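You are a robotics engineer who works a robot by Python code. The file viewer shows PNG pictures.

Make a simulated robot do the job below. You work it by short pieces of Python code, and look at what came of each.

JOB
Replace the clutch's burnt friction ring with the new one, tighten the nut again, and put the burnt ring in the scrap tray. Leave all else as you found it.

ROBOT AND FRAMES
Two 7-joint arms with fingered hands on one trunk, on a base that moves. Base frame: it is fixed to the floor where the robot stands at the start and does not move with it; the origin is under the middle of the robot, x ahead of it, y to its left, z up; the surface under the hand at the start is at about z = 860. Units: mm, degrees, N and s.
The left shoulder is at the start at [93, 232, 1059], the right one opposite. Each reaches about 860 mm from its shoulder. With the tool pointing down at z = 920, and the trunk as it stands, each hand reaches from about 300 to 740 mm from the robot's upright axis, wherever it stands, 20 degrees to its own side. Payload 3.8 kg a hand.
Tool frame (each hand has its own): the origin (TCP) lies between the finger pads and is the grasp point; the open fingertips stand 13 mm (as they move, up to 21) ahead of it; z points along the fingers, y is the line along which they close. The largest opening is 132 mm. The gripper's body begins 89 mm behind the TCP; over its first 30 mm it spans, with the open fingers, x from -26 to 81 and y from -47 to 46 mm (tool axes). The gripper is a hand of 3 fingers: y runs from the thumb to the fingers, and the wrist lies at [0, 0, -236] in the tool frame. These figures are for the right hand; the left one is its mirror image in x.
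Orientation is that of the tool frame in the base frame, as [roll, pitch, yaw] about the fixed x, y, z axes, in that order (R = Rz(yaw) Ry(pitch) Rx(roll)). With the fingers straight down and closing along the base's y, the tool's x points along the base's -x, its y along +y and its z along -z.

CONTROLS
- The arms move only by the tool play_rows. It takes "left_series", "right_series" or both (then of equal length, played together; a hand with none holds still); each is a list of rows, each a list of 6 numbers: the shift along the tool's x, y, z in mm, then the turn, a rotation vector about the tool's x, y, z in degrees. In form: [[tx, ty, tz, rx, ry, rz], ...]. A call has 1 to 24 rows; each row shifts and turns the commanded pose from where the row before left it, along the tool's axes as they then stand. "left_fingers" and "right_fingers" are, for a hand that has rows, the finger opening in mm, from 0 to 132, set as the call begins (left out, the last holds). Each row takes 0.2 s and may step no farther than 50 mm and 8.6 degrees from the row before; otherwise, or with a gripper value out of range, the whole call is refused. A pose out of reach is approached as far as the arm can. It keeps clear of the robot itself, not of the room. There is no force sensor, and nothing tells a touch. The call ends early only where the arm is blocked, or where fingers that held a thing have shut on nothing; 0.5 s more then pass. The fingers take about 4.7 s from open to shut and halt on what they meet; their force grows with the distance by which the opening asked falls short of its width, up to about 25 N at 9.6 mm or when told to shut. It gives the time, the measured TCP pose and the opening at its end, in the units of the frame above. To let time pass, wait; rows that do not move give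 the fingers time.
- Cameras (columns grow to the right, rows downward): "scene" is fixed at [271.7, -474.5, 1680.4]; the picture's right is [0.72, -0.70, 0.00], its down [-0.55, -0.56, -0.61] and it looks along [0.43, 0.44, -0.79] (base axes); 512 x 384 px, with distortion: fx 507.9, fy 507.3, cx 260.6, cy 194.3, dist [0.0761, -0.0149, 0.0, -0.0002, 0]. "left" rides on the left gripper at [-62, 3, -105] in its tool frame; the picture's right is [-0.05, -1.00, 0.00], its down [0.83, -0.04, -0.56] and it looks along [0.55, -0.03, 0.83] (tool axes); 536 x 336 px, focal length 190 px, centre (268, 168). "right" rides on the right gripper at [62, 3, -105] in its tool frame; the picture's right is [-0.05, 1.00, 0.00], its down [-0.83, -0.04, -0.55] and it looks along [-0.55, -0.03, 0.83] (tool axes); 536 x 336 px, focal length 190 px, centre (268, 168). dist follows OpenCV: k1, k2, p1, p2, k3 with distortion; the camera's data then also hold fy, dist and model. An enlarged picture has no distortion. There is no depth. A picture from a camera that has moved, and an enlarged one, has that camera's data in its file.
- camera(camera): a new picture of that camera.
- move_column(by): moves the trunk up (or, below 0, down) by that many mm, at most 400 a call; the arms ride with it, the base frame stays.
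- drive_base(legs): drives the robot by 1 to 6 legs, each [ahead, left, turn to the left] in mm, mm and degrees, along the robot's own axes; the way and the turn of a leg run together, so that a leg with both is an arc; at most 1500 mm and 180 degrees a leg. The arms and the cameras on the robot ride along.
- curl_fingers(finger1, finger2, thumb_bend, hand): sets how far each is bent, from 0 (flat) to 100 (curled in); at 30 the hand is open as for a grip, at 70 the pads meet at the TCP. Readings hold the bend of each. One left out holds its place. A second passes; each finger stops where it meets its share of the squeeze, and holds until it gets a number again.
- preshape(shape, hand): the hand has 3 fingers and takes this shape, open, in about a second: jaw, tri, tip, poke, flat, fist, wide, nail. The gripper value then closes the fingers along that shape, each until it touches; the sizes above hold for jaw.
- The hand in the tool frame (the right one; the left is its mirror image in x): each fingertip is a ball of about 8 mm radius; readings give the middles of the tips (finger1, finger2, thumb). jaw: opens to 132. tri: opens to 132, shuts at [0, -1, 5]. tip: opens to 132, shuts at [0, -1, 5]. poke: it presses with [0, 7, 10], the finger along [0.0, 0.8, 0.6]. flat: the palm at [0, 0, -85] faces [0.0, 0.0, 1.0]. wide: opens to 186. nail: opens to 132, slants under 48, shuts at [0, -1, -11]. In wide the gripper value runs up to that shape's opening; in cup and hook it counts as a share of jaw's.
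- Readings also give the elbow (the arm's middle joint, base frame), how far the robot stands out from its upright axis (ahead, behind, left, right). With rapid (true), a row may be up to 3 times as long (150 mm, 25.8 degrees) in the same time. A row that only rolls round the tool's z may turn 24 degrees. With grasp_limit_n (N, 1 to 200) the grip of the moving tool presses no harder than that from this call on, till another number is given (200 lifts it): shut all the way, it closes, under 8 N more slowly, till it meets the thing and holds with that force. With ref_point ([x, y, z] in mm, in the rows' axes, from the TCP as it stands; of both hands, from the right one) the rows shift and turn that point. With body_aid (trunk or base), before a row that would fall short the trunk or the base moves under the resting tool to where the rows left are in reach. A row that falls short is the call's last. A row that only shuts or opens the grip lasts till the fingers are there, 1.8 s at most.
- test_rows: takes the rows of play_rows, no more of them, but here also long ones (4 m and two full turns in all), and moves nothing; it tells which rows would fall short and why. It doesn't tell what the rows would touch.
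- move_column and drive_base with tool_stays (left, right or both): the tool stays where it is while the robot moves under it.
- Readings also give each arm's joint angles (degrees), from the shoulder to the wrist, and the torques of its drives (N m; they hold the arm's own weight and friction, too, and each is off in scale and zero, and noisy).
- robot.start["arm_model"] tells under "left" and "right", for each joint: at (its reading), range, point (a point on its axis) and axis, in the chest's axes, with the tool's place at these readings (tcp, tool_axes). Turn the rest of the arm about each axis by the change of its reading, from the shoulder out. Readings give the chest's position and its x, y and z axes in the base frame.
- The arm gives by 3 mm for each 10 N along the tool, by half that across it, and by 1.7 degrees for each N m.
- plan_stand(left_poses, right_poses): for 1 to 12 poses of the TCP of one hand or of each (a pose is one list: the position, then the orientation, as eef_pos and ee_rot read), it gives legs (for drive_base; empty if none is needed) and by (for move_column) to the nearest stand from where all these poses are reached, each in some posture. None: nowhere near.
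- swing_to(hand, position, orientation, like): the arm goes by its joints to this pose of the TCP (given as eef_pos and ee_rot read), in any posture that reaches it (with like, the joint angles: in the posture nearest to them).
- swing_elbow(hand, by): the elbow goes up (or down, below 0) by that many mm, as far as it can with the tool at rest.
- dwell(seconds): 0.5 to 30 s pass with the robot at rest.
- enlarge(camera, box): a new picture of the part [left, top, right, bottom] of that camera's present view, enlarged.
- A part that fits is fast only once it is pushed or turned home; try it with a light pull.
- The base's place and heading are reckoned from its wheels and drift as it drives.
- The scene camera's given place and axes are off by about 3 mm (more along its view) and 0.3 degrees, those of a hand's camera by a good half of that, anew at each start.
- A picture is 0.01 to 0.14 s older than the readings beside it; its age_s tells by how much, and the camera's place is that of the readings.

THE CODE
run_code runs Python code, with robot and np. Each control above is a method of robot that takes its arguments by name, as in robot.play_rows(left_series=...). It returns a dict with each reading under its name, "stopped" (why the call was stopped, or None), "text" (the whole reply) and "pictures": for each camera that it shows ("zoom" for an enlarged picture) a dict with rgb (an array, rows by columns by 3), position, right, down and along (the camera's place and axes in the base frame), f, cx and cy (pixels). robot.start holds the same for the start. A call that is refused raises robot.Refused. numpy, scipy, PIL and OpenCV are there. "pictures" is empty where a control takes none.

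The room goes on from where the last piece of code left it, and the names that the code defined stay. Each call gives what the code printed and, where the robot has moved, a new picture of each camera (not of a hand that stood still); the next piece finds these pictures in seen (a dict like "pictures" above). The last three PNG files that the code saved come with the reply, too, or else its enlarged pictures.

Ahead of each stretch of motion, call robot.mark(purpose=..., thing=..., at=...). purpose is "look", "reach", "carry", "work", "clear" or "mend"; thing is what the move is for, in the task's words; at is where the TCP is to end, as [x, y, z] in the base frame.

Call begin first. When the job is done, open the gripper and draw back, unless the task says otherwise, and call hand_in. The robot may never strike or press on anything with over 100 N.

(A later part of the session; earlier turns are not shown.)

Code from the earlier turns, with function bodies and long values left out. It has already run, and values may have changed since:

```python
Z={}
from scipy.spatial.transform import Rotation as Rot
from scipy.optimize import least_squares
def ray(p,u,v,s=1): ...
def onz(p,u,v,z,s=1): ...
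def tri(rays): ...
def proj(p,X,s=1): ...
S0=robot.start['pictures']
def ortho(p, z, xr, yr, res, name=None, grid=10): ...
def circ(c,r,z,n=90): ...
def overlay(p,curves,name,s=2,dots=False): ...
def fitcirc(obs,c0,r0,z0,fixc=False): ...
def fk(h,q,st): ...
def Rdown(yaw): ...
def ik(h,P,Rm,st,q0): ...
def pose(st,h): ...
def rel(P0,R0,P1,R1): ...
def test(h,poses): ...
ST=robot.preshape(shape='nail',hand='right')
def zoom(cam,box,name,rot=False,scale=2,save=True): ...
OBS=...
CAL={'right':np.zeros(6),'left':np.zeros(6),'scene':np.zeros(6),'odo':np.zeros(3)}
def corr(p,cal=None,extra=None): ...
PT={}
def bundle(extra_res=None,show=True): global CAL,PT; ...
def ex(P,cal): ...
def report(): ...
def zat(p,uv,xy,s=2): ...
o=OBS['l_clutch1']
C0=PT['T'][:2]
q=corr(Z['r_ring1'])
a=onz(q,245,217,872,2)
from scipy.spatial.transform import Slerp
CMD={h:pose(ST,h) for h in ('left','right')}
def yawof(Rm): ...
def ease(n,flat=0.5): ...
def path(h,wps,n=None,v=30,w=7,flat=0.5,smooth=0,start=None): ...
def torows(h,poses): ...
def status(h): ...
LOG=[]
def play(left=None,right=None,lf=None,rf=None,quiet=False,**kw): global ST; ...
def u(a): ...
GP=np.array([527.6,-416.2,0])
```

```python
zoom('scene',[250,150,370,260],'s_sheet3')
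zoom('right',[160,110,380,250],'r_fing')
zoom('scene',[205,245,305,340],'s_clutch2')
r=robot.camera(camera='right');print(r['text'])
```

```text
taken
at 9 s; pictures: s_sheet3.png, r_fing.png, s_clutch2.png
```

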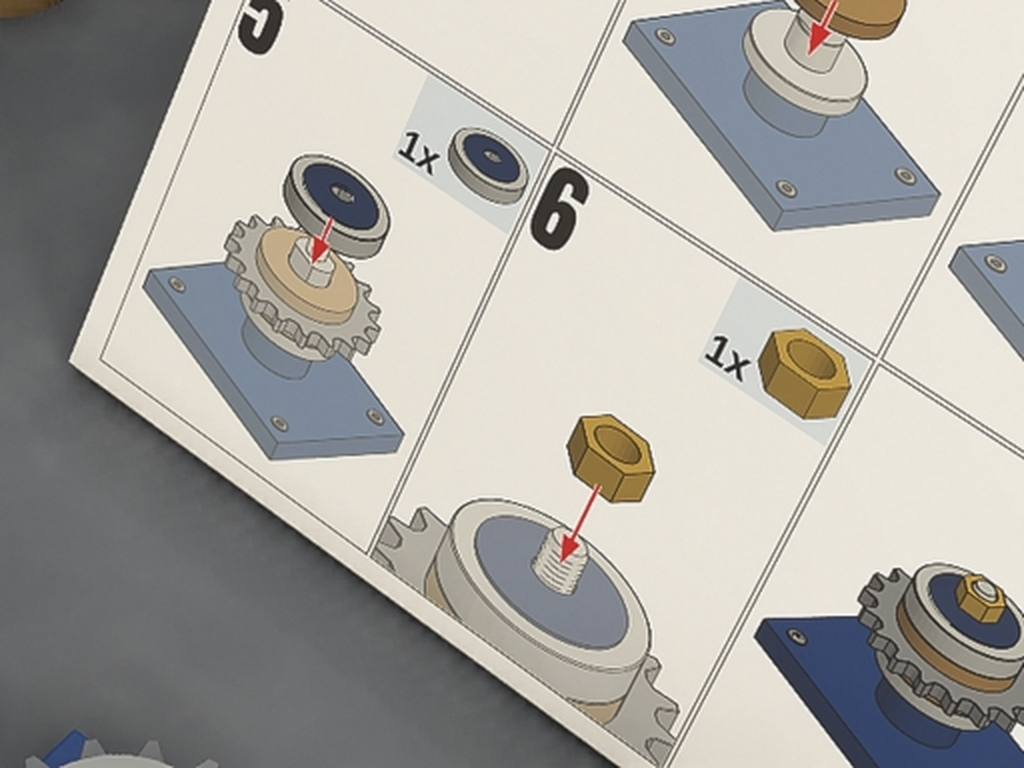

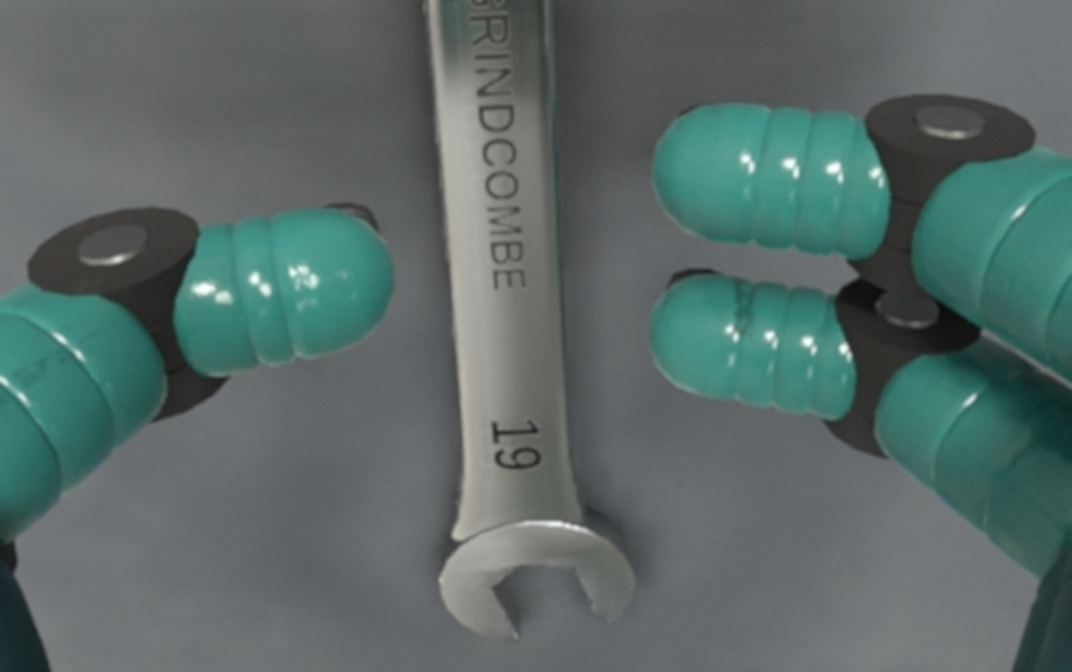

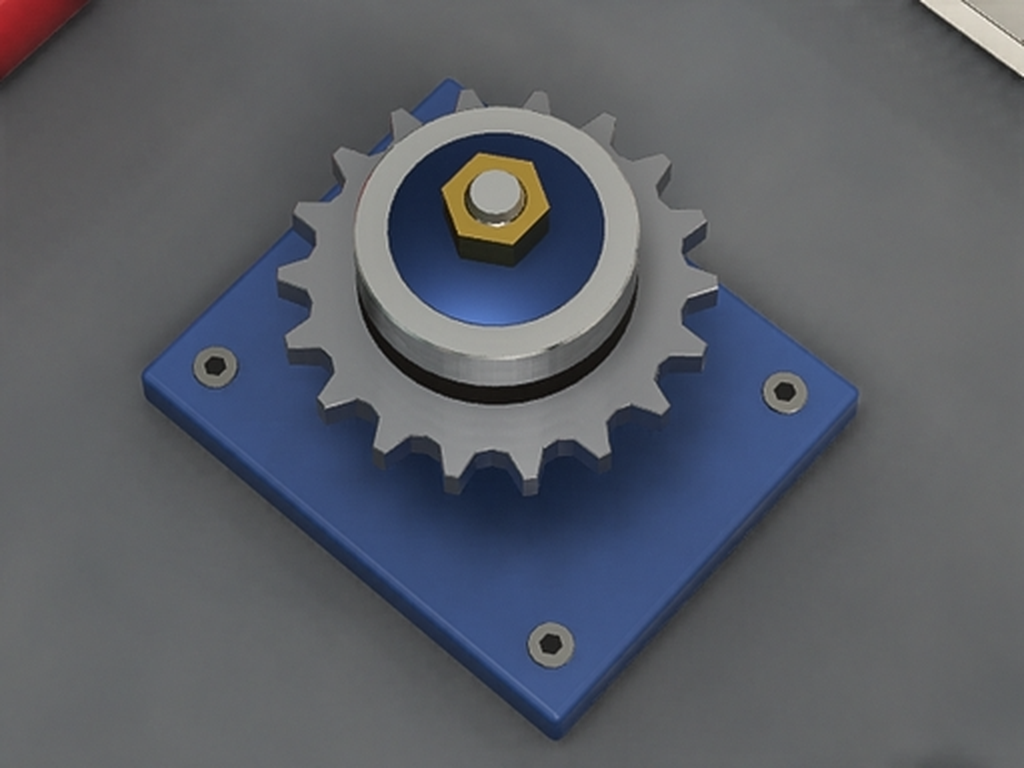

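```python
OBS['s_clutch2']=dict(A=(215.5,366.5),B=(551,644),C=(784.5,392),T=(495,191),n0=(532,160),n1=(477,153),n2=(441,192),n3=(458,238),n4=(514,245),n5=(550,206))
OBS['r_fing']=dict(j1=(518,637),j5=(590,611),j2=(491,586),j4=(573,567))
bundle(ex);report()
zoom('right',[100,0,440,260],'r_span2',save=False)
q=corr(Z['r_span2']);ortho(q,867,(490,570),(-480,-280),0.2,'o_span',10)
P,Rm=pose(ST,'right');q=corr(Z['r_fing'])
tips=np.array(ST['right_fingertips'])@Rm.T+P
def ball(q,c,r=8):
    d=c-q['position'];d/=np.linalg.norm(d);a=np.cross(d,[0,0,1.]);a/=np.linalg.norm(a);b=np.cross(d,a);t=np.linspace(0,2*np.pi,50)[:,None]
    return c+r*(a*np.cos(t)+b*np.sin(t))
overlay(q,[ball(q,t) for t in tips],'ov',dots=True)
```

```text
r_clutch 2.8 [-0.01  0.02 -0.01  0.03  0.    0.01]
l_clutch 3.8 [-0.01 -0.04  0.07  0.01 -0.01 -0.01]
s_clutch 1.3 [ 0. -0.  0.  0.  0. -0.]
r_clutch1 2.4 [-0.   -0.07  0.09  0.   -0.   -0.02]
l_clutch1 2.2 [-0.    0.04 -0.11  0.01  0.    0.  ]
r_span1 3.5 [ 0.    0.02  0.02 -0.01 -0.    0.01]
l_span1 2.7 [-0.01  0.02  0.   -0.01  0.01  0.  ]
s_span1 1.9 [ 0.  0.  0. -0.  0. -0.]
s_clutch2 2.4 [-0.  0. -0. -0. -0.  0.]
r_fing 10.1 [ 0.03  0.02 -0.06 -0.01  0.01  0.  ]
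{'right': array([ 0.62, -0.03,  2.12,  0.02,  0.08,  0.14]), 'left': array([-0.68,  0.42, -1.27,  0.07,  0.07, -0.07]), 'scene': array([-1.15, -0.24,  0.64, -0.02, -0.06, -0.09]), 'odo': array([0.35, 1.28, 0.07])}
{'A': [508.3, -122.3, 871.7], 'B': [516.1, -218.5, 871.7], 'C': [592.3, -212.3, 871.7], 'T': [550.2, -167.3, 952.3], 'n3': [539.2, -168.3, 949.7], 'n2': [543.8, -158.2, 949.7], 'n1': [554.8, -156.9, 949.8], 'n0': [561.6, -166.1, 949.8], 'n5': [556.8, -176.5, 949.8], 'n4': [546.0, -177.6, 949.8], 'D': [584.2, -116.0, 871.7], 'j1': [550.2, -289.2, 866.1], 'j2': [552.5, -310.1, 866.9], 'j4': [533.3, -312.9, 866.8], 'j5': [530.0, -292.0, 865.9], 'G': [527.1, -441.5, 867.5]}
0 11.39 5.6
1 11.35 6.3
2 11.15 5.4
3 11.09 5.5
4 11.18 7.4
5 11.36 5.1
at 9 s; pictures: o_span.png, ov.png
```

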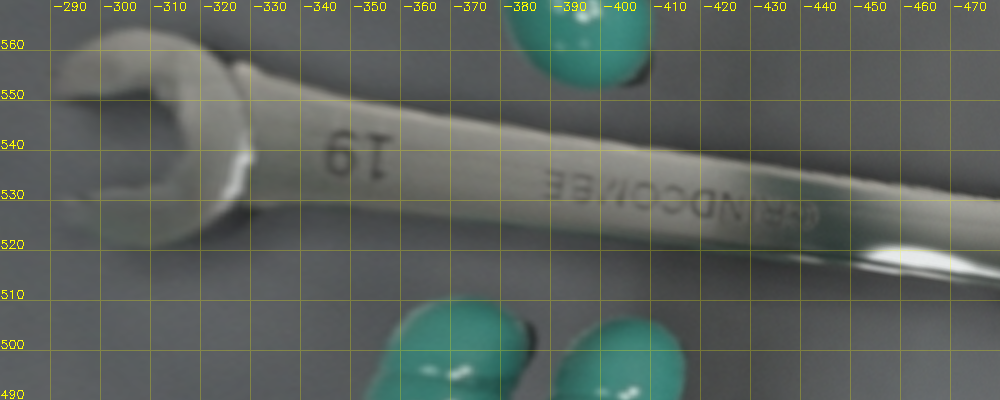

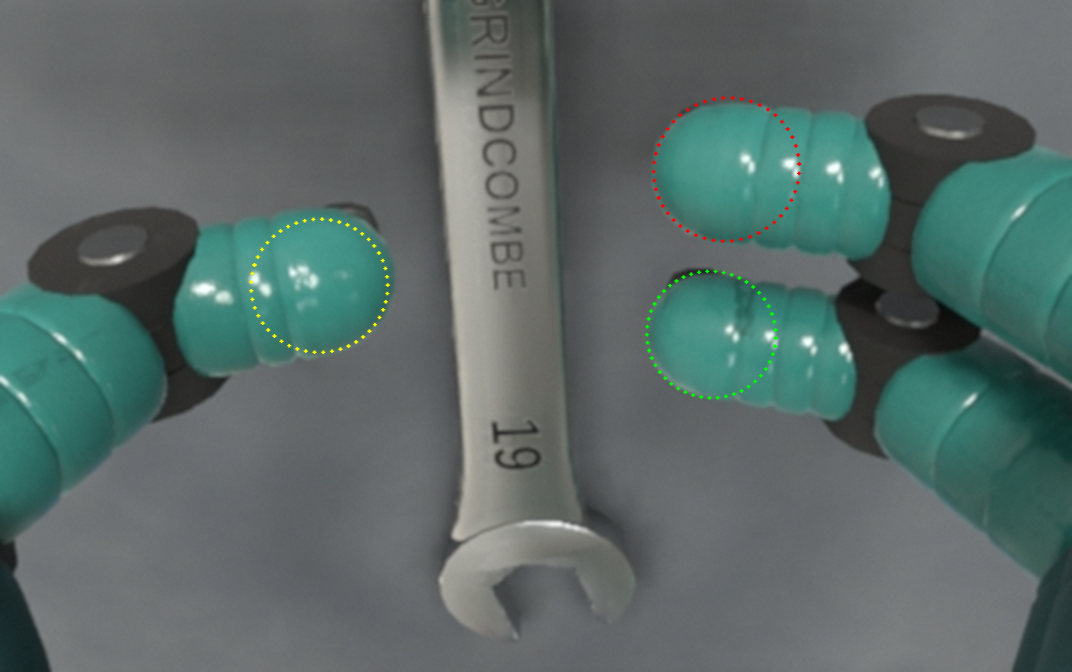

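```python
CMD['right']=pose(ST,'right')
GP=np.array([529.5,-415,0])
play(right=path('right',[(GP+[0,0,875],Rdown(262.9)),(GP+[0,0,857.8],Rdown(262.9))],n=6,smooth=.2,flat=0.1))
zoom('right',[160,110,380,250],'r_fing2')
```

```text
right t 10.1 pos [ 531.7 -413.   857.1] yaw 262.9 | err [ 2.2  2.  -0.7] [-0.09  0.11 -0.  ] | w 31.7 stop None
   tips [[11.9, 23.5, -11.2], [-11.3, 23.2, -11.1], [-0.3, -24.3, -12.6]] bend [66.0, 66.0, 50.0] 
   q [100.1, 109.9, -70.3, 125.4, -77.0, 81.0, 47.7] tau [6.03, 7.2, 5.65, -0.86, 0.06, 0.07, 0.2]
at 10 s; pictures: scene, right, r_fing2.png
```

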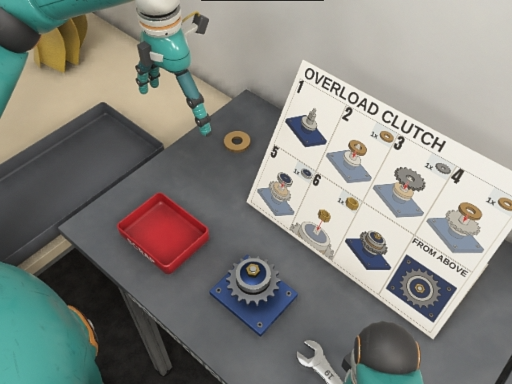

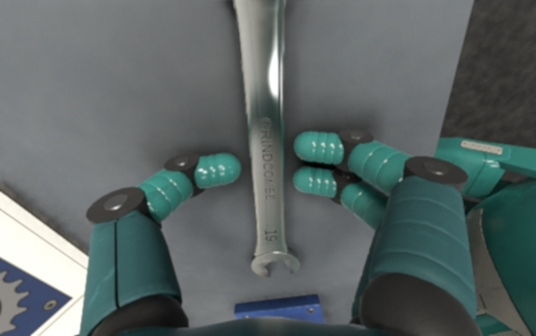

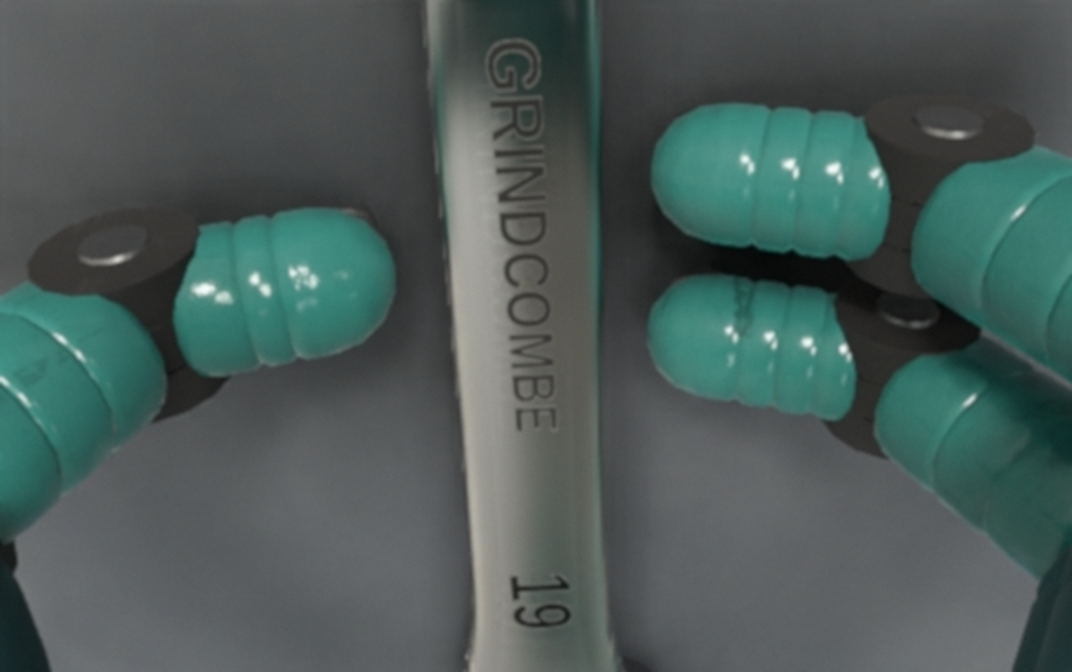

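```python
for n in ['r_clutch1','r_fing','r_span2','r_fing2','l_clutch1']:
    p=Z[n];h=p['cam'];P,Rm=pose(p['st'],h)
    print(n,Rm.T@(p['position']-P),(Rm.T@p['along']).round(4).tolist(),(Rm.T@p['right']).round(4).tolist())
for h in ('left','right'):
    p=S0[h];P,Rm=pose(robot.start,h);print(h,Rm.T@(p['position']-P),(Rm.T@p['along']).round(4).tolist(),(Rm.T@p['right']).round(4).tolist())
print(ST['text'])
print(robot.test_rows(right_series=[[0,0,0,0,0,0]]))
```

```text
r_clutch1 [  62.11    1.51 -106.11] [-0.5537, -0.0319, 0.8321] [-0.0533, 0.9986, 0.0027]
r_fing [  60.79    3.1  -104.98] [-0.5542, -0.0299, 0.8318] [-0.0517, 0.9986, 0.0015]
r_span2 [  60.79    3.1  -104.98] [-0.5542, -0.0299, 0.8318] [-0.0517, 0.9986, 0.0015]
r_fing2 [  62.91    3.76 -105.38] [-0.5542, -0.0293, 0.8318] [-0.051, 0.9988, 0.0012]
l_clutch1 [ -61.04    3.1  -104.21] [0.5535, -0.0272, 0.8324] [-0.0522, -0.9987, 0.002]
left [ -62.1     3.92 -104.11] [0.5553, -0.0264, 0.8312] [-0.051, -0.9987, 0.0022]
right [  62.62    2.18 -105.61] [-0.5546, -0.0316, 0.8315] [-0.0519, 0.9986, 0.0032]
t: 10.1
left_eef_pos: [615.7, 84.4, 1100.0]
left_ee_rot: [-179.9, -0.1, -179.7]
left_width: 131.9
left_shape: jaw
left_bend: [30.0, 30.0, 30.0]
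left_fingertips: [[-11.4, 74.2, 5.4], [12.0, 74.0, 5.1], [-0.3, -75.5, 3.6]]
left_joint angles: [138.7, 58.8, -64.4, 86.7, -65.6, 115.2, -22.9]
left_joint torques: [16.37, 4.18, 3.66, -1.89, 0.1, -0.18, 0.19]
left_elbow: [489.0, 315.8, 1197.8]
right_eef_pos: [531.7, -413.0, 857.1]
right_ee_rot: [179.9, -0.1, -97.1]
right_width: 31.7
right_shape: nail
right_bend: [66.0, 66.0, 50.0]
right_fingertips: [[11.9, 23.5, -11.2], [-11.3, 23.2, -11.1], [-0.3, -24.3, -12.6]]
right_joint angles: [100.1, 109.9, -70.3, 125.4, -77.0, 81.0, 47.7]
right_joint torques: [6.03, 7.2, 5.65, -0.86, 0.06, 0.07, 0.2]
right_elbow: [290.8, -581.5, 1135.5]
right joints allow a turn about the tool's z of: [120.0, -220.0]
trunk travel left (down, up): [-347.0, 135.0]
robot x, y, heading: [128.3, -40.6, 0.3]
stands out: [572.0, 280.0, 431.0, 618.0]
chest position: [179.4, -43.0, 1044.6]
chest axes: [[0.8715, 0.0041, -0.4903], [-0.0047, 1.0, 0.0], [0.4903, 0.0023, 0.8716]]
{'stopped': None, 'text': 'every row is in reach\nright fingertips at the last pose, as now bent (base frame): [[507.0, -424.0, 868.0], [510.0, -400.0, 868.0], [555.0, -418.0, 870.0]]', 'every row is in reach': '', 'right fingertips at the last pose, as now bent (base frame)': [[507.0, -424.0, 868.0], [510.0, -400.0, 868.0], [555.0, -418.0, 870.0]], 'pictures': {}}
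at 10 s; pictures: scene
```

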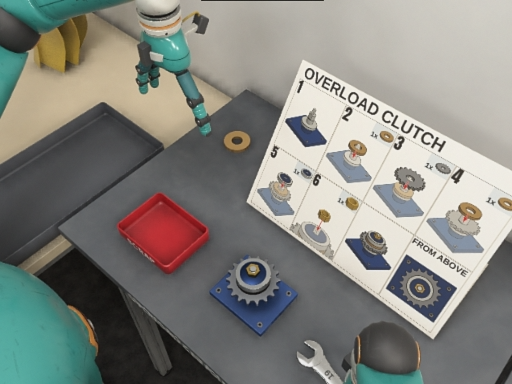

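```python
def aim(h,n=8):
    Rm=CMD[h][1];tips=np.array(ST[h+'_fingertips'])@Rm.T;E=[]
    for k in range(n):
        d=np.ones(3)*(k+.5)/n
        r=robot.test_rows(**{h+'_series':[list(map(float,np.r_[Rm.T@d,0,0,0]))]})
        key=[a for a in r if 'fingertips' in a and a.startswith(h)][0]
        E.append(np.array(r[key])-tips-d)
    return np.mean(E,0)
print(aim('right'));print(aim('left'),pose(ST,'left')[0])
CT={'right':np.array([62,3,-105.]),'left':np.array([-62,3,-105.])}
for h in ('right','left'):
    p=robot.camera(camera=h)['pictures'][h];print(h,'from camera',p['position']-CMD[h][1]@CT[h],'fk',fk(h,ST[h+'_joint angles'],ST)[0])
```

```text
[[ 531.67 -415.1   857.18]
 [ 531.5  -414.21  857.27]
 [ 530.85 -415.17  856.9 ]]
[[ 616.25   83.88 1100.92]
 [ 615.65   84.07 1100.58]
 [ 615.31   84.5  1099.84]] [ 615.7   84.4 1100. ]
right from camera [ 531.04 -413.65  857.6 ] fk [ 532.36 -413.93  856.17]
left from camera [ 614.73   84.59 1099.21] fk [ 616.01   84.2  1099.23]
at 10 s; pictures: scene
```

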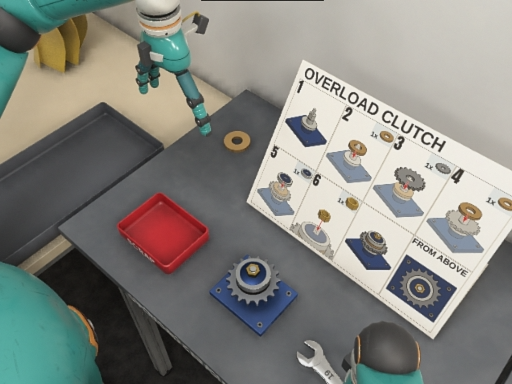

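```python
CMD['right']=(aim('right').mean(0),CMD['right'][1]);CMD['left']=(aim('left').mean(0),CMD['left'][1])
MT={'right':np.array([[-0.0519,0.9986,0.0020],[0,0,0],[-0.5542,-0.0306,0.8318]]),'left':np.array([[-0.0516,-0.9987,0.0021],[0,0,0],[0.5544,-0.0268,0.8318]])}
for h in MT:
    M=MT[h];M[2]/=np.linalg.norm(M[2]);M[0]-=M[2]*(M[0]@M[2]);M[0]/=np.linalg.norm(M[0]);M[1]=np.cross(M[2],M[0])
def tcam(p):
    "the picture's camera in the tool frame"
    h=p['cam'];q=dict(p);q.update(position=CT[h],right=MT[h][0],down=MT[h][1],along=MT[h][2],old=False);return corr(q)
def wcam(p,P,Rm):
    q=tcam(p);q.update(position=P+Rm@q['position'],right=Rm@q['right'],down=Rm@q['down'],along=Rm@q['along']);return q
P2,Rm=CMD['right'];P1=P2-[3.8,2.7,-37.9]
a=wcam(Z['r_fing'],P1,Rm);b=wcam(Z['r_fing2'],P2,Rm)
for x,y in [((501,178),(526,285)),((496,110),(521,199)),((509,277),(535,417)),((508,251),(534,382))]:
    print(tri([ray(a,*x,2),ray(b,*y,2)]))
print(tri([ray(b,513,64,2),ray(corr(Z['r_span1']),401,300,2),ray(corr(Z['l_span1']),962,453,2)]))
```

```text
(array([ 532.93, -407.5 ,  859.41]), [0.5204363393064921, 0.5204363393067848])
(array([ 531.81, -417.85,  854.59]), [0.5968686105546938, 0.5968686105547931])
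(array([ 533.7 , -395.84,  872.53]), [0.3694695286603869, 0.36946952866046845])
(array([ 533.33, -398.74,  869.05]), [0.40765117867299877, 0.4076511786731175])
(array([ 527.37, -441.16,  867.77]), [0.41007817450791845, 0.3465430503845191, 0.2677352966893409])
at 10 s; pictures: scene
```

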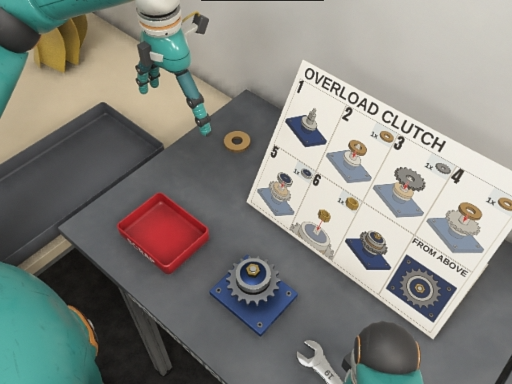

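```python
def shift(h,d,dyaw=0):
    P,Rm=CMD[h];return (P+np.array(d,float),Rot.from_euler('z',dyaw,degrees=True).as_matrix()@Rm)
g=shift('right',[-0.3,0,-1.4])
play(right=[g]*7,rf=0)
zoom('right',[160,110,380,290],'r_fing3')
zoom('left',[446,112,536,168],'l_span2')
```

```text
right t 12.0 pos [ 530.9 -413.4  857.9] yaw 262.8 | err [-0.14  1.42  2.18] [-0.11 -0.09 -0.1 ] | w 13.9 stop None
   tips [[12.1, 13.9, -10.5], [-11.9, 13.8, -11.3], [0.0, -16.9, -12.0]] bend [72.0, 72.0, 54.0] 
   q [100.0, 110.1, -70.2, 125.5, -77.0, 80.9, 47.6] tau [4.89, 6.82, 4.45, -0.65, 0.08, -0.08, 0.17]
at 12 s; pictures: scene, right, r_fing3.png, l_span2.png
```

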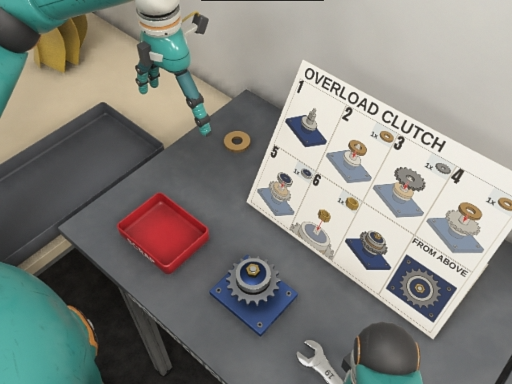

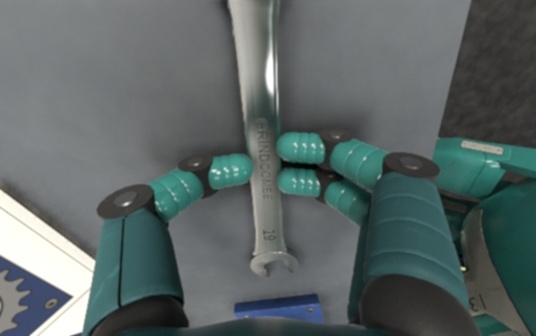

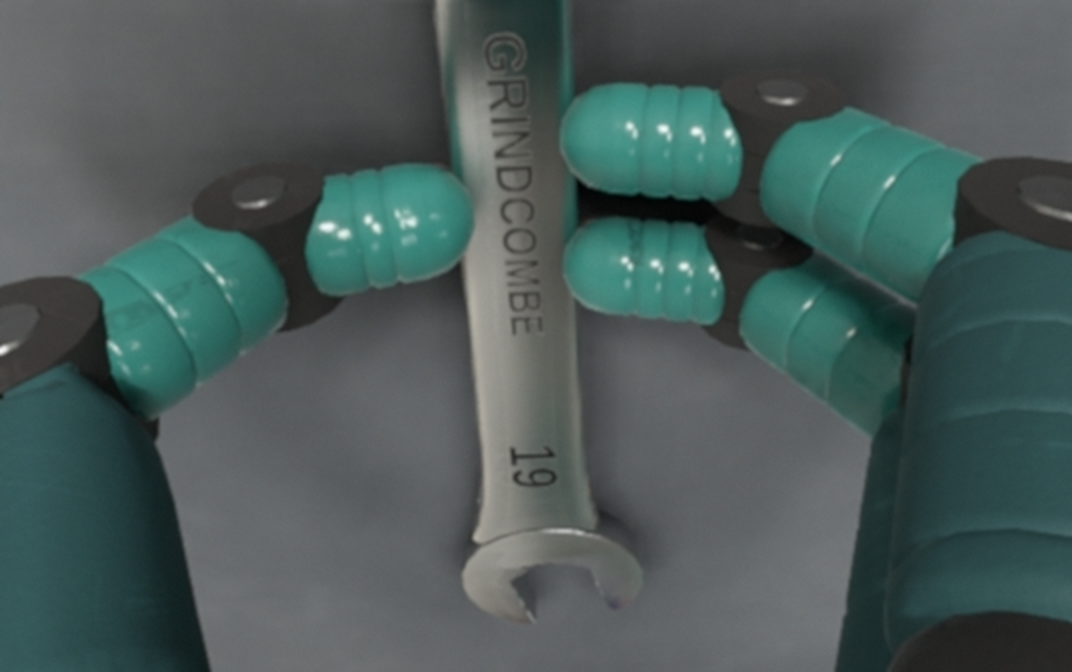

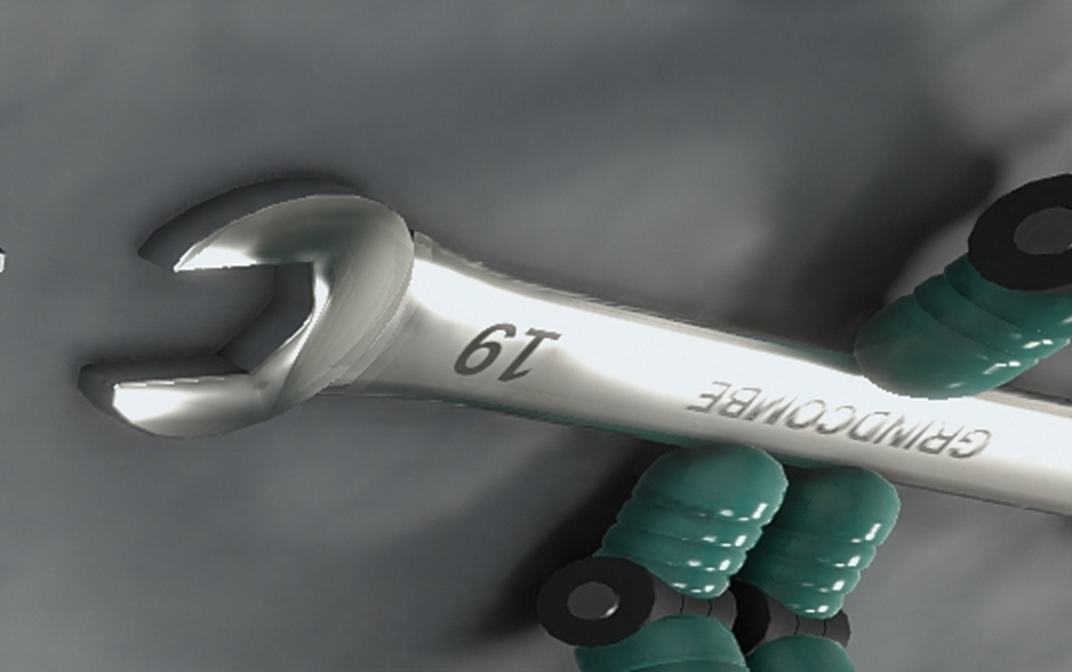

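```python
PICK=CMD['right']
robot.mark(purpose='carry',thing='spanner',at=[466,-284,938])
play(right=path('right',[shift('right',[0,0,25])],n=5))
zoom('right',[160,110,380,290],'r_fing4')
zoom('left',[446,112,536,168],'l_span3')
zoom('scene',[280,320,366,384],'s_span3')
```

```text
right t 13.5 pos [ 530.8 -414.1  880.3] yaw 262.9 | err [-0.24  0.72 -0.42] [-0.19  0.12 -0.  ] | w 9.2 stop None
   tips [[11.4, 13.9, -10.0], [-11.9, 7.1, -13.2], [0.1, -14.2, -12.8]] bend [71.0, 76.0, 56.0] 
   q [101.9, 110.7, -67.6, 124.7, -74.3, 84.8, 47.2] tau [6.4, 6.89, 6.71, -0.95, 0.01, -0.02, 0.15]
at 13 s; pictures: scene, right, r_fing4.png, l_span3.png, s_span3.png
```

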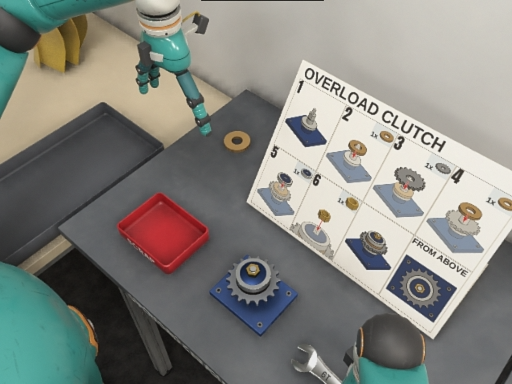

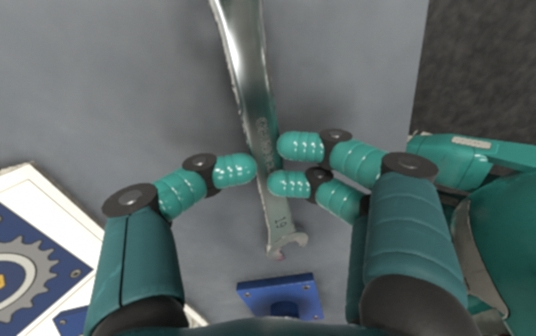

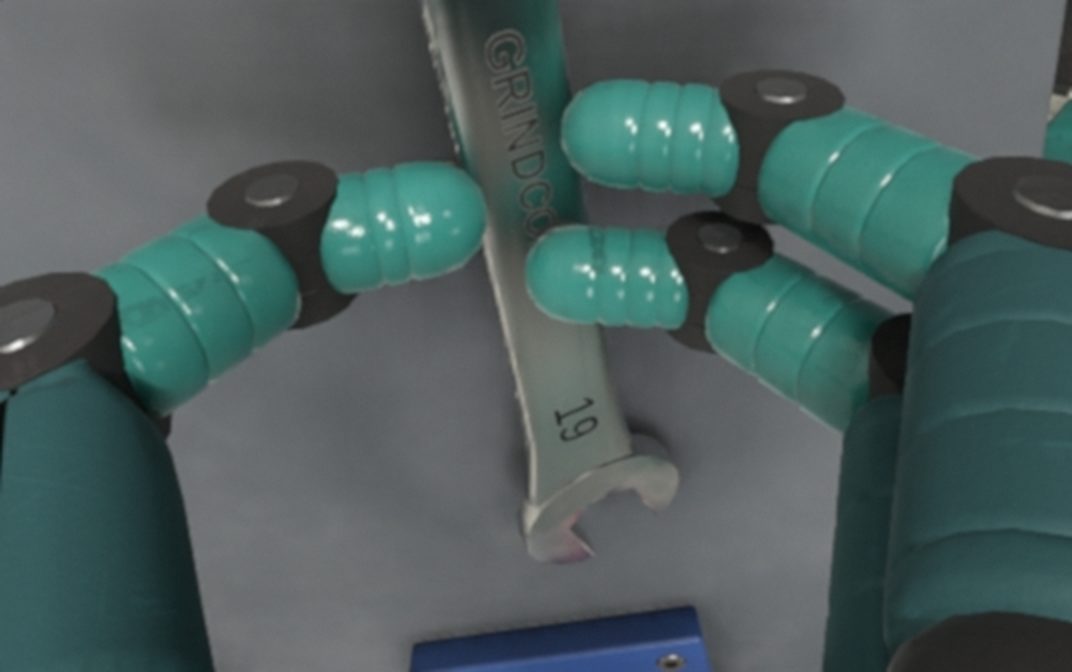

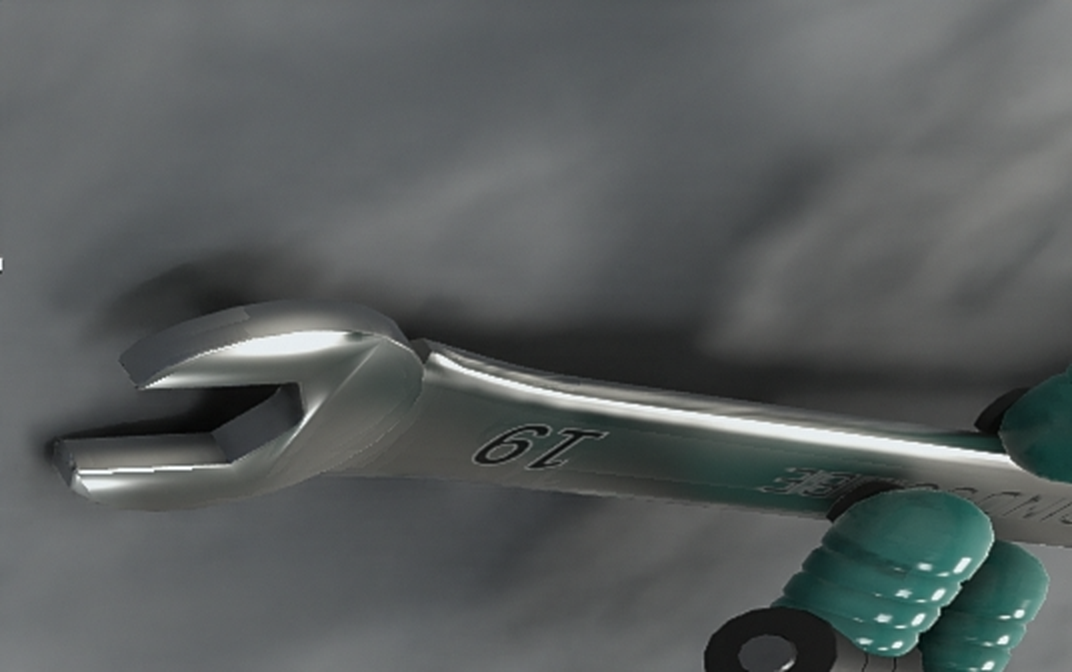

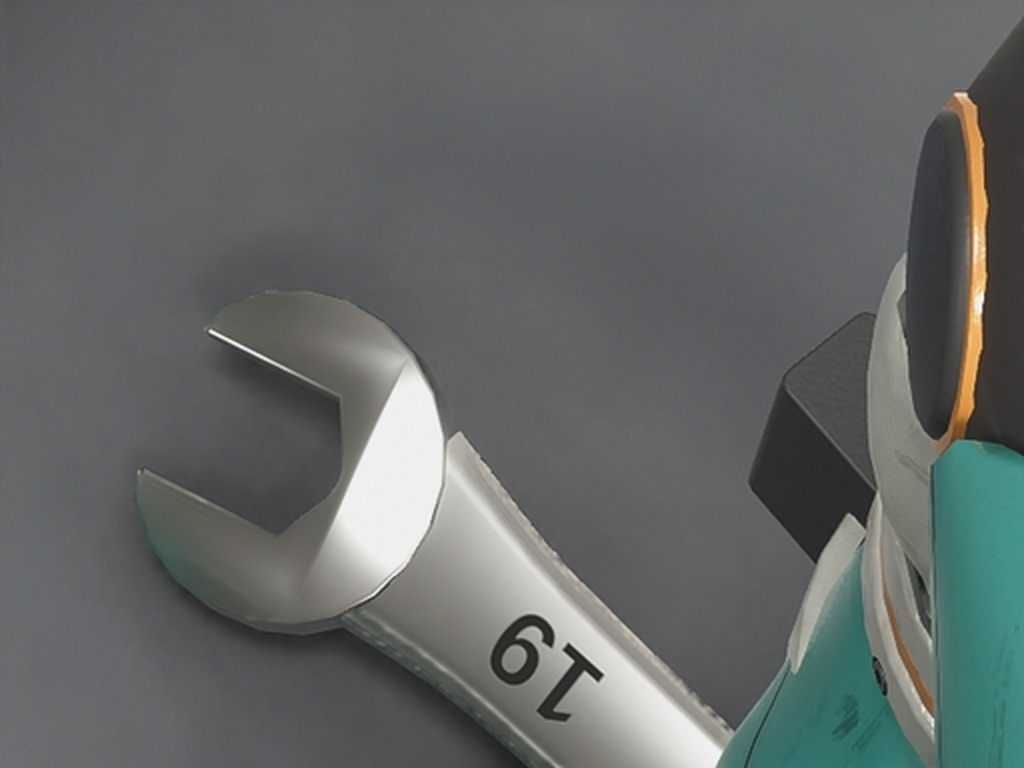

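```python
robot.mark(purpose='mend',thing='spanner',at=[531,-415,862])
play(right=path('right',[shift('right',[0,0,-19])],n=5))
play(right=[CMD['right']]*4,rf=36)
zoom('right',[100,0,440,290],'r_span4')
zoom('left',[446,112,536,168],'l_span4')
```

```text
right t 15.0 pos [ 530.8 -414.8  863.9] yaw 262.9 | err [-0.24  0.02  2.18] [-0.19  0.12 -0.  ] | w 2.6 stop None
   tips [[12.4, 13.7, -8.9], [-11.3, 1.4, -15.4], [0.4, -13.7, -10.6]] bend [71.0, 79.0, 58.0] 
   q [99.8, 110.1, -68.7, 125.1, -76.1, 82.1, 47.5] tau [4.59, 7.28, 5.11, -0.73, -0.01, 0.14, 0.22]
right t 17.1 pos [ 530.9 -414.8  861.7] yaw 262.9 | err [-0.14  0.02 -0.02] [-0.19  0.12 -0.  ] | w 36.6 stop None
   tips [[12.2, 25.8, -9.7], [-11.9, 25.6, -10.8], [0.0, -27.1, -12.1]] bend [63.0, 63.0, 47.0] 
   q [99.6, 110.1, -68.9, 125.2, -76.4, 81.8, 47.5] tau [6.18, 7.63, 6.03, -1.07, -0.02, 0.11, 0.22]
at 17 s; pictures: scene, right, r_span4.png, l_span4.png
```

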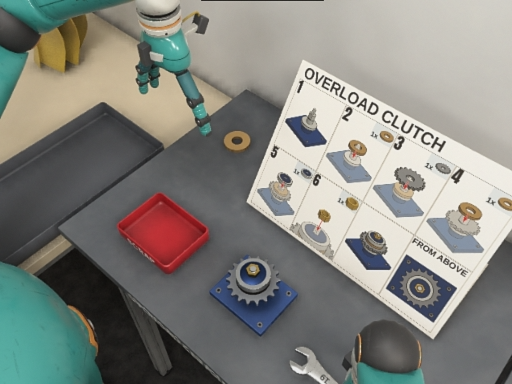

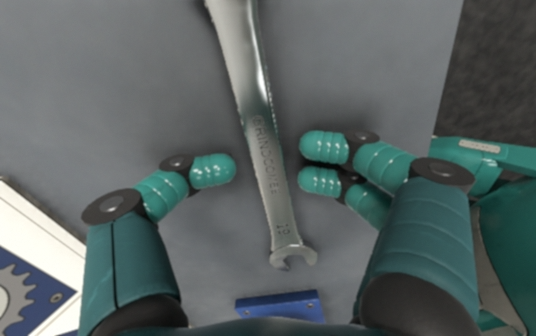

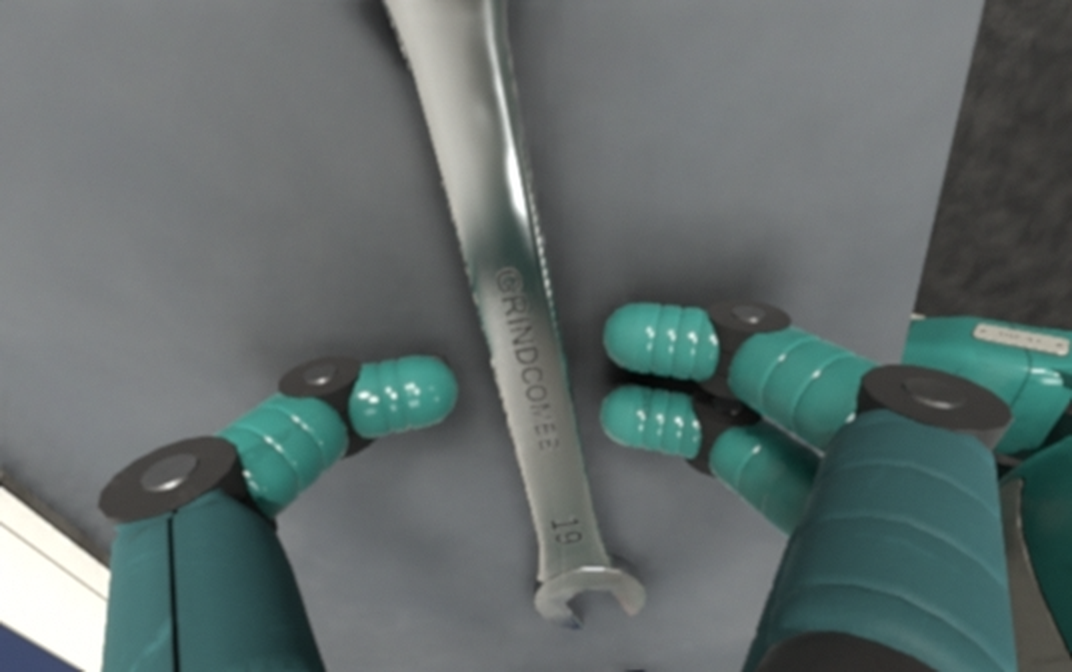

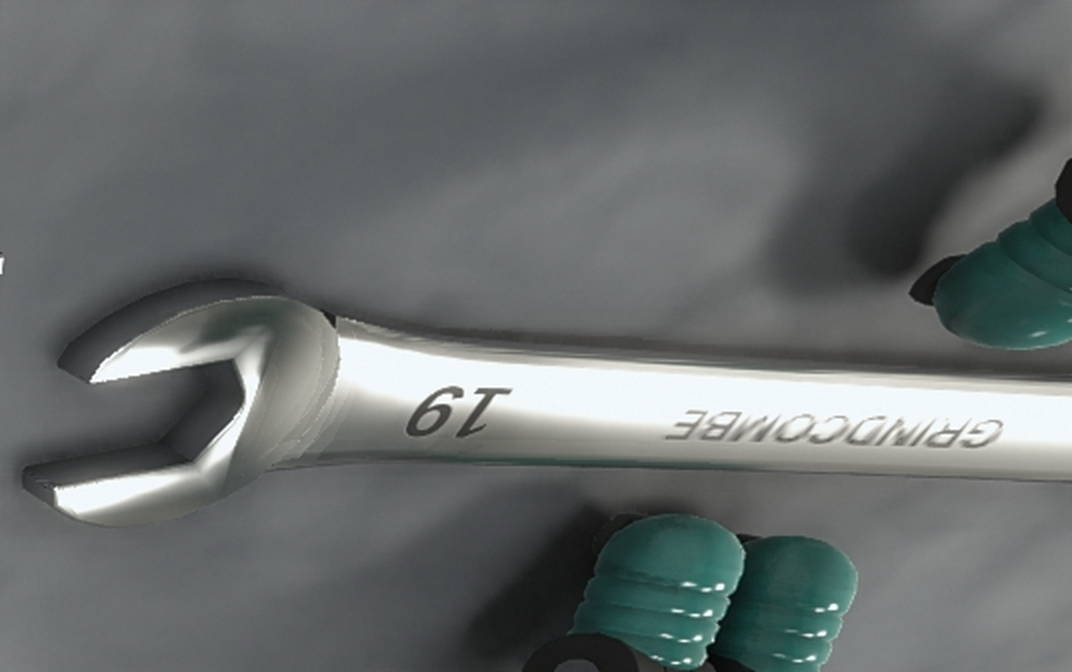

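```python
zoom('scene',[280,320,366,384],'s_span4')
zoom('right',[185,135,275,200],'r_thumb')
zoom('left',[500,118,536,150],'l_thumb')
Lq=corr(Z['l_span4']);Sq=corr(Z['s_span4']);P,Rm=CMD['right'];Rq=wcam(Z['r_span4'],P,Rm)
for k,uv in dict(j1=(89,382),j2=(234,359),j4=(194,461),j5=(54,488),G=(982,433)).items(): print(k,onz(Lq,*uv,PT[k][2],2))
print(tri([ray(Lq,982,433,2),ray(Rq,510,280,2)]))
o,d=ray(Lq,909,292,2);o=Rm.T@(o-P);d=Rm.T@d
for x in (-6,-4,-2,0): print(o+d*(x-o[0])/d[0])
for uv in [(466,270),(547,270),(497,380),(568,380),(521,480),(587,480),(420,100),(520,100)]: print(onz(Rq,*uv,866,2))
```

```text
j1 [ 530.68 -287.6   866.15]
j2 [ 536.46 -308.15  866.87]
j4 [ 517.68 -313.54  866.81]
j5 [ 510.81 -293.92  865.94]
G [ 530.93 -441.47  867.49]
(array([ 530.99, -441.32,  867.59]), [0.020630483804070832, 0.02063048380410547])
[ -6.   -22.31  -3.81]
[ -4.   -22.08  -2.48]
[ -2.   -21.84  -1.15]
[  0.   -21.6    0.17]
[ 540.62 -444.87  866.  ]
[ 522.38 -441.59  866.  ]
[ 540.19 -414.5   866.  ]
[ 521.57 -411.16  866.  ]
[ 540.94 -376.94  866.  ]
[ 520.59 -373.28  866.  ]
[ 540.74 -477.89  866.  ]
[ 522.25 -474.58  866.  ]
at 17 s; pictures: s_span4.png, r_thumb.png, l_thumb.png
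```

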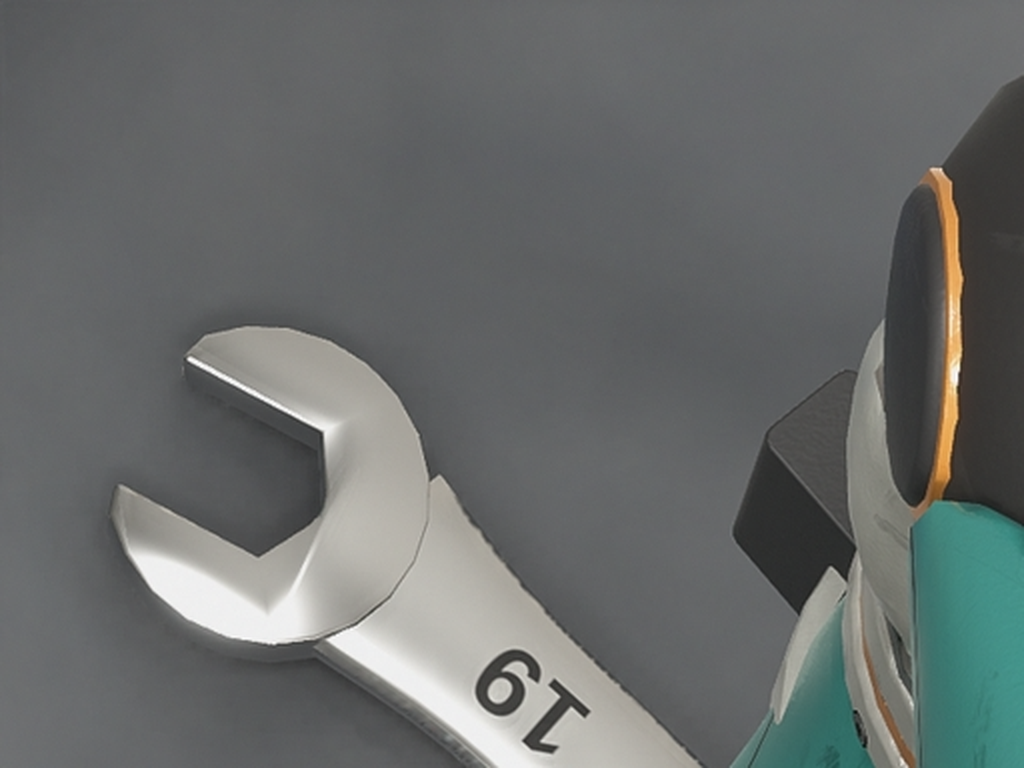

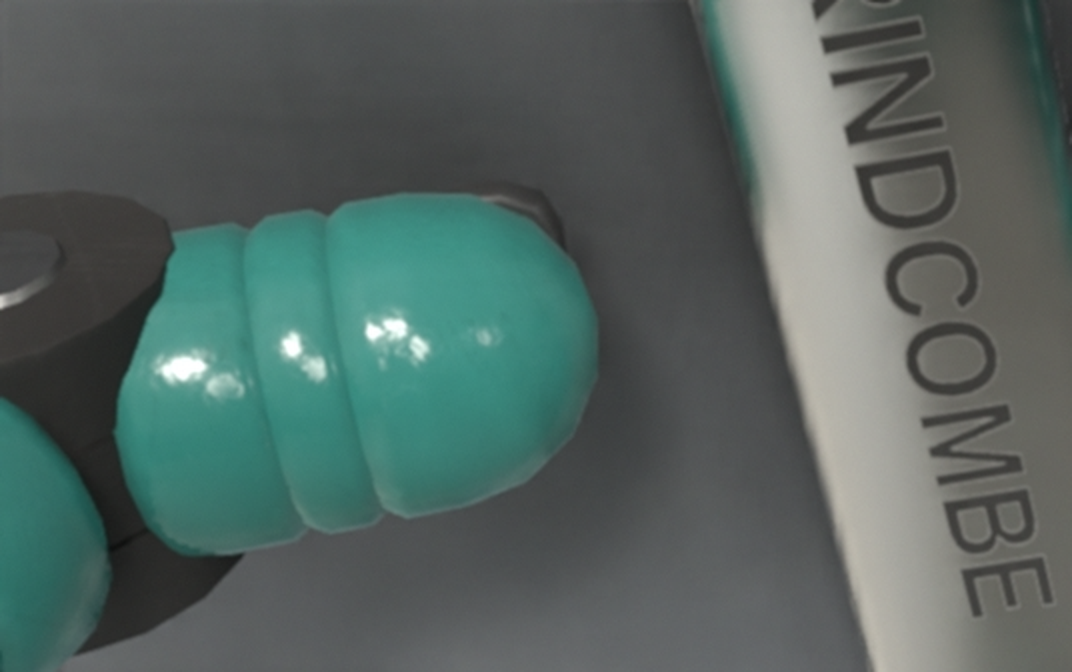

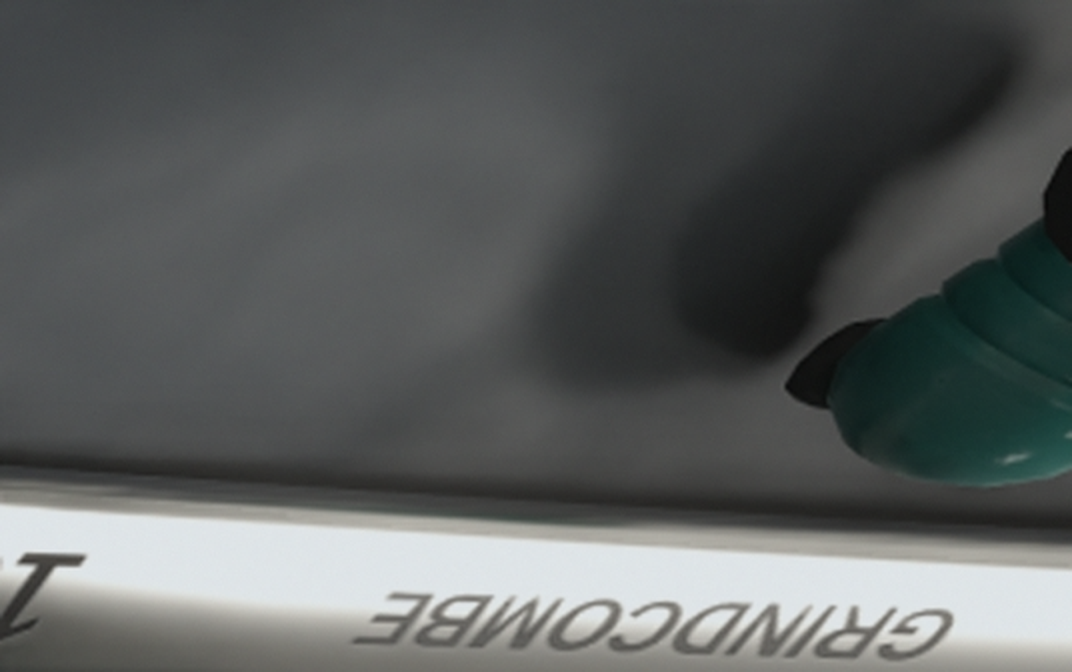

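```python
GP=np.array([530.0,-402.5,0])
robot.mark(purpose='mend',thing='spanner',at=[530,-402.5,876])
play(right=path('right',[shift('right',[0,0,14]),(GP+[0,0,896],Rdown(270.7))],n=4,smooth=.3),quiet=True)
ST=robot.preshape(shape='jaw',hand='right');status('right')
play(right=path('right',[(GP+[0,0,884],Rdown(270.7))],n=18),rf=25)
zoom('right',[160,110,380,290],'r_fing5')
zoom('left',[476,112,536,168],'l_span5')
```

```text
right t 19.2 pos [ 529.4 -403.3  897.3] yaw 270.5 | err [-0.6 -0.8  1.3] [-0.1 -0.1 -0.2] | w 129.3 stop None
   tips [[12.1, 70.6, 5.9], [-12.3, 69.5, 5.8], [0.0, -72.7, 5.4]] bend [32.0, 32.0, 32.0] 
   q [102.7, 109.6, -64.7, 125.3, -72.7, 87.4, 42.0] tau [5.6, 6.79, 6.34, -1.52, -0.01, 0.06, 0.18]
right t 24.8 pos [ 529.2 -403.4  883.8] yaw 270.5 | err [-0.8 -0.9 -0.2] [-0.1 -0.1 -0.2] | w 24.6 stop None
   tips [[12.3, 19.5, 5.3], [-12.5, 20.3, 5.0], [0.2, -22.0, 4.4]] bend [63.0, 63.0, 63.0] 
   q [101.2, 109.5, -65.5, 125.8, -74.1, 85.4, 42.1] tau [5.68, 7.04, 6.27, -1.24, -0.02, 0.03, 0.18]
at 25 s; pictures: scene, right, r_fing5.png, l_span5.png
```

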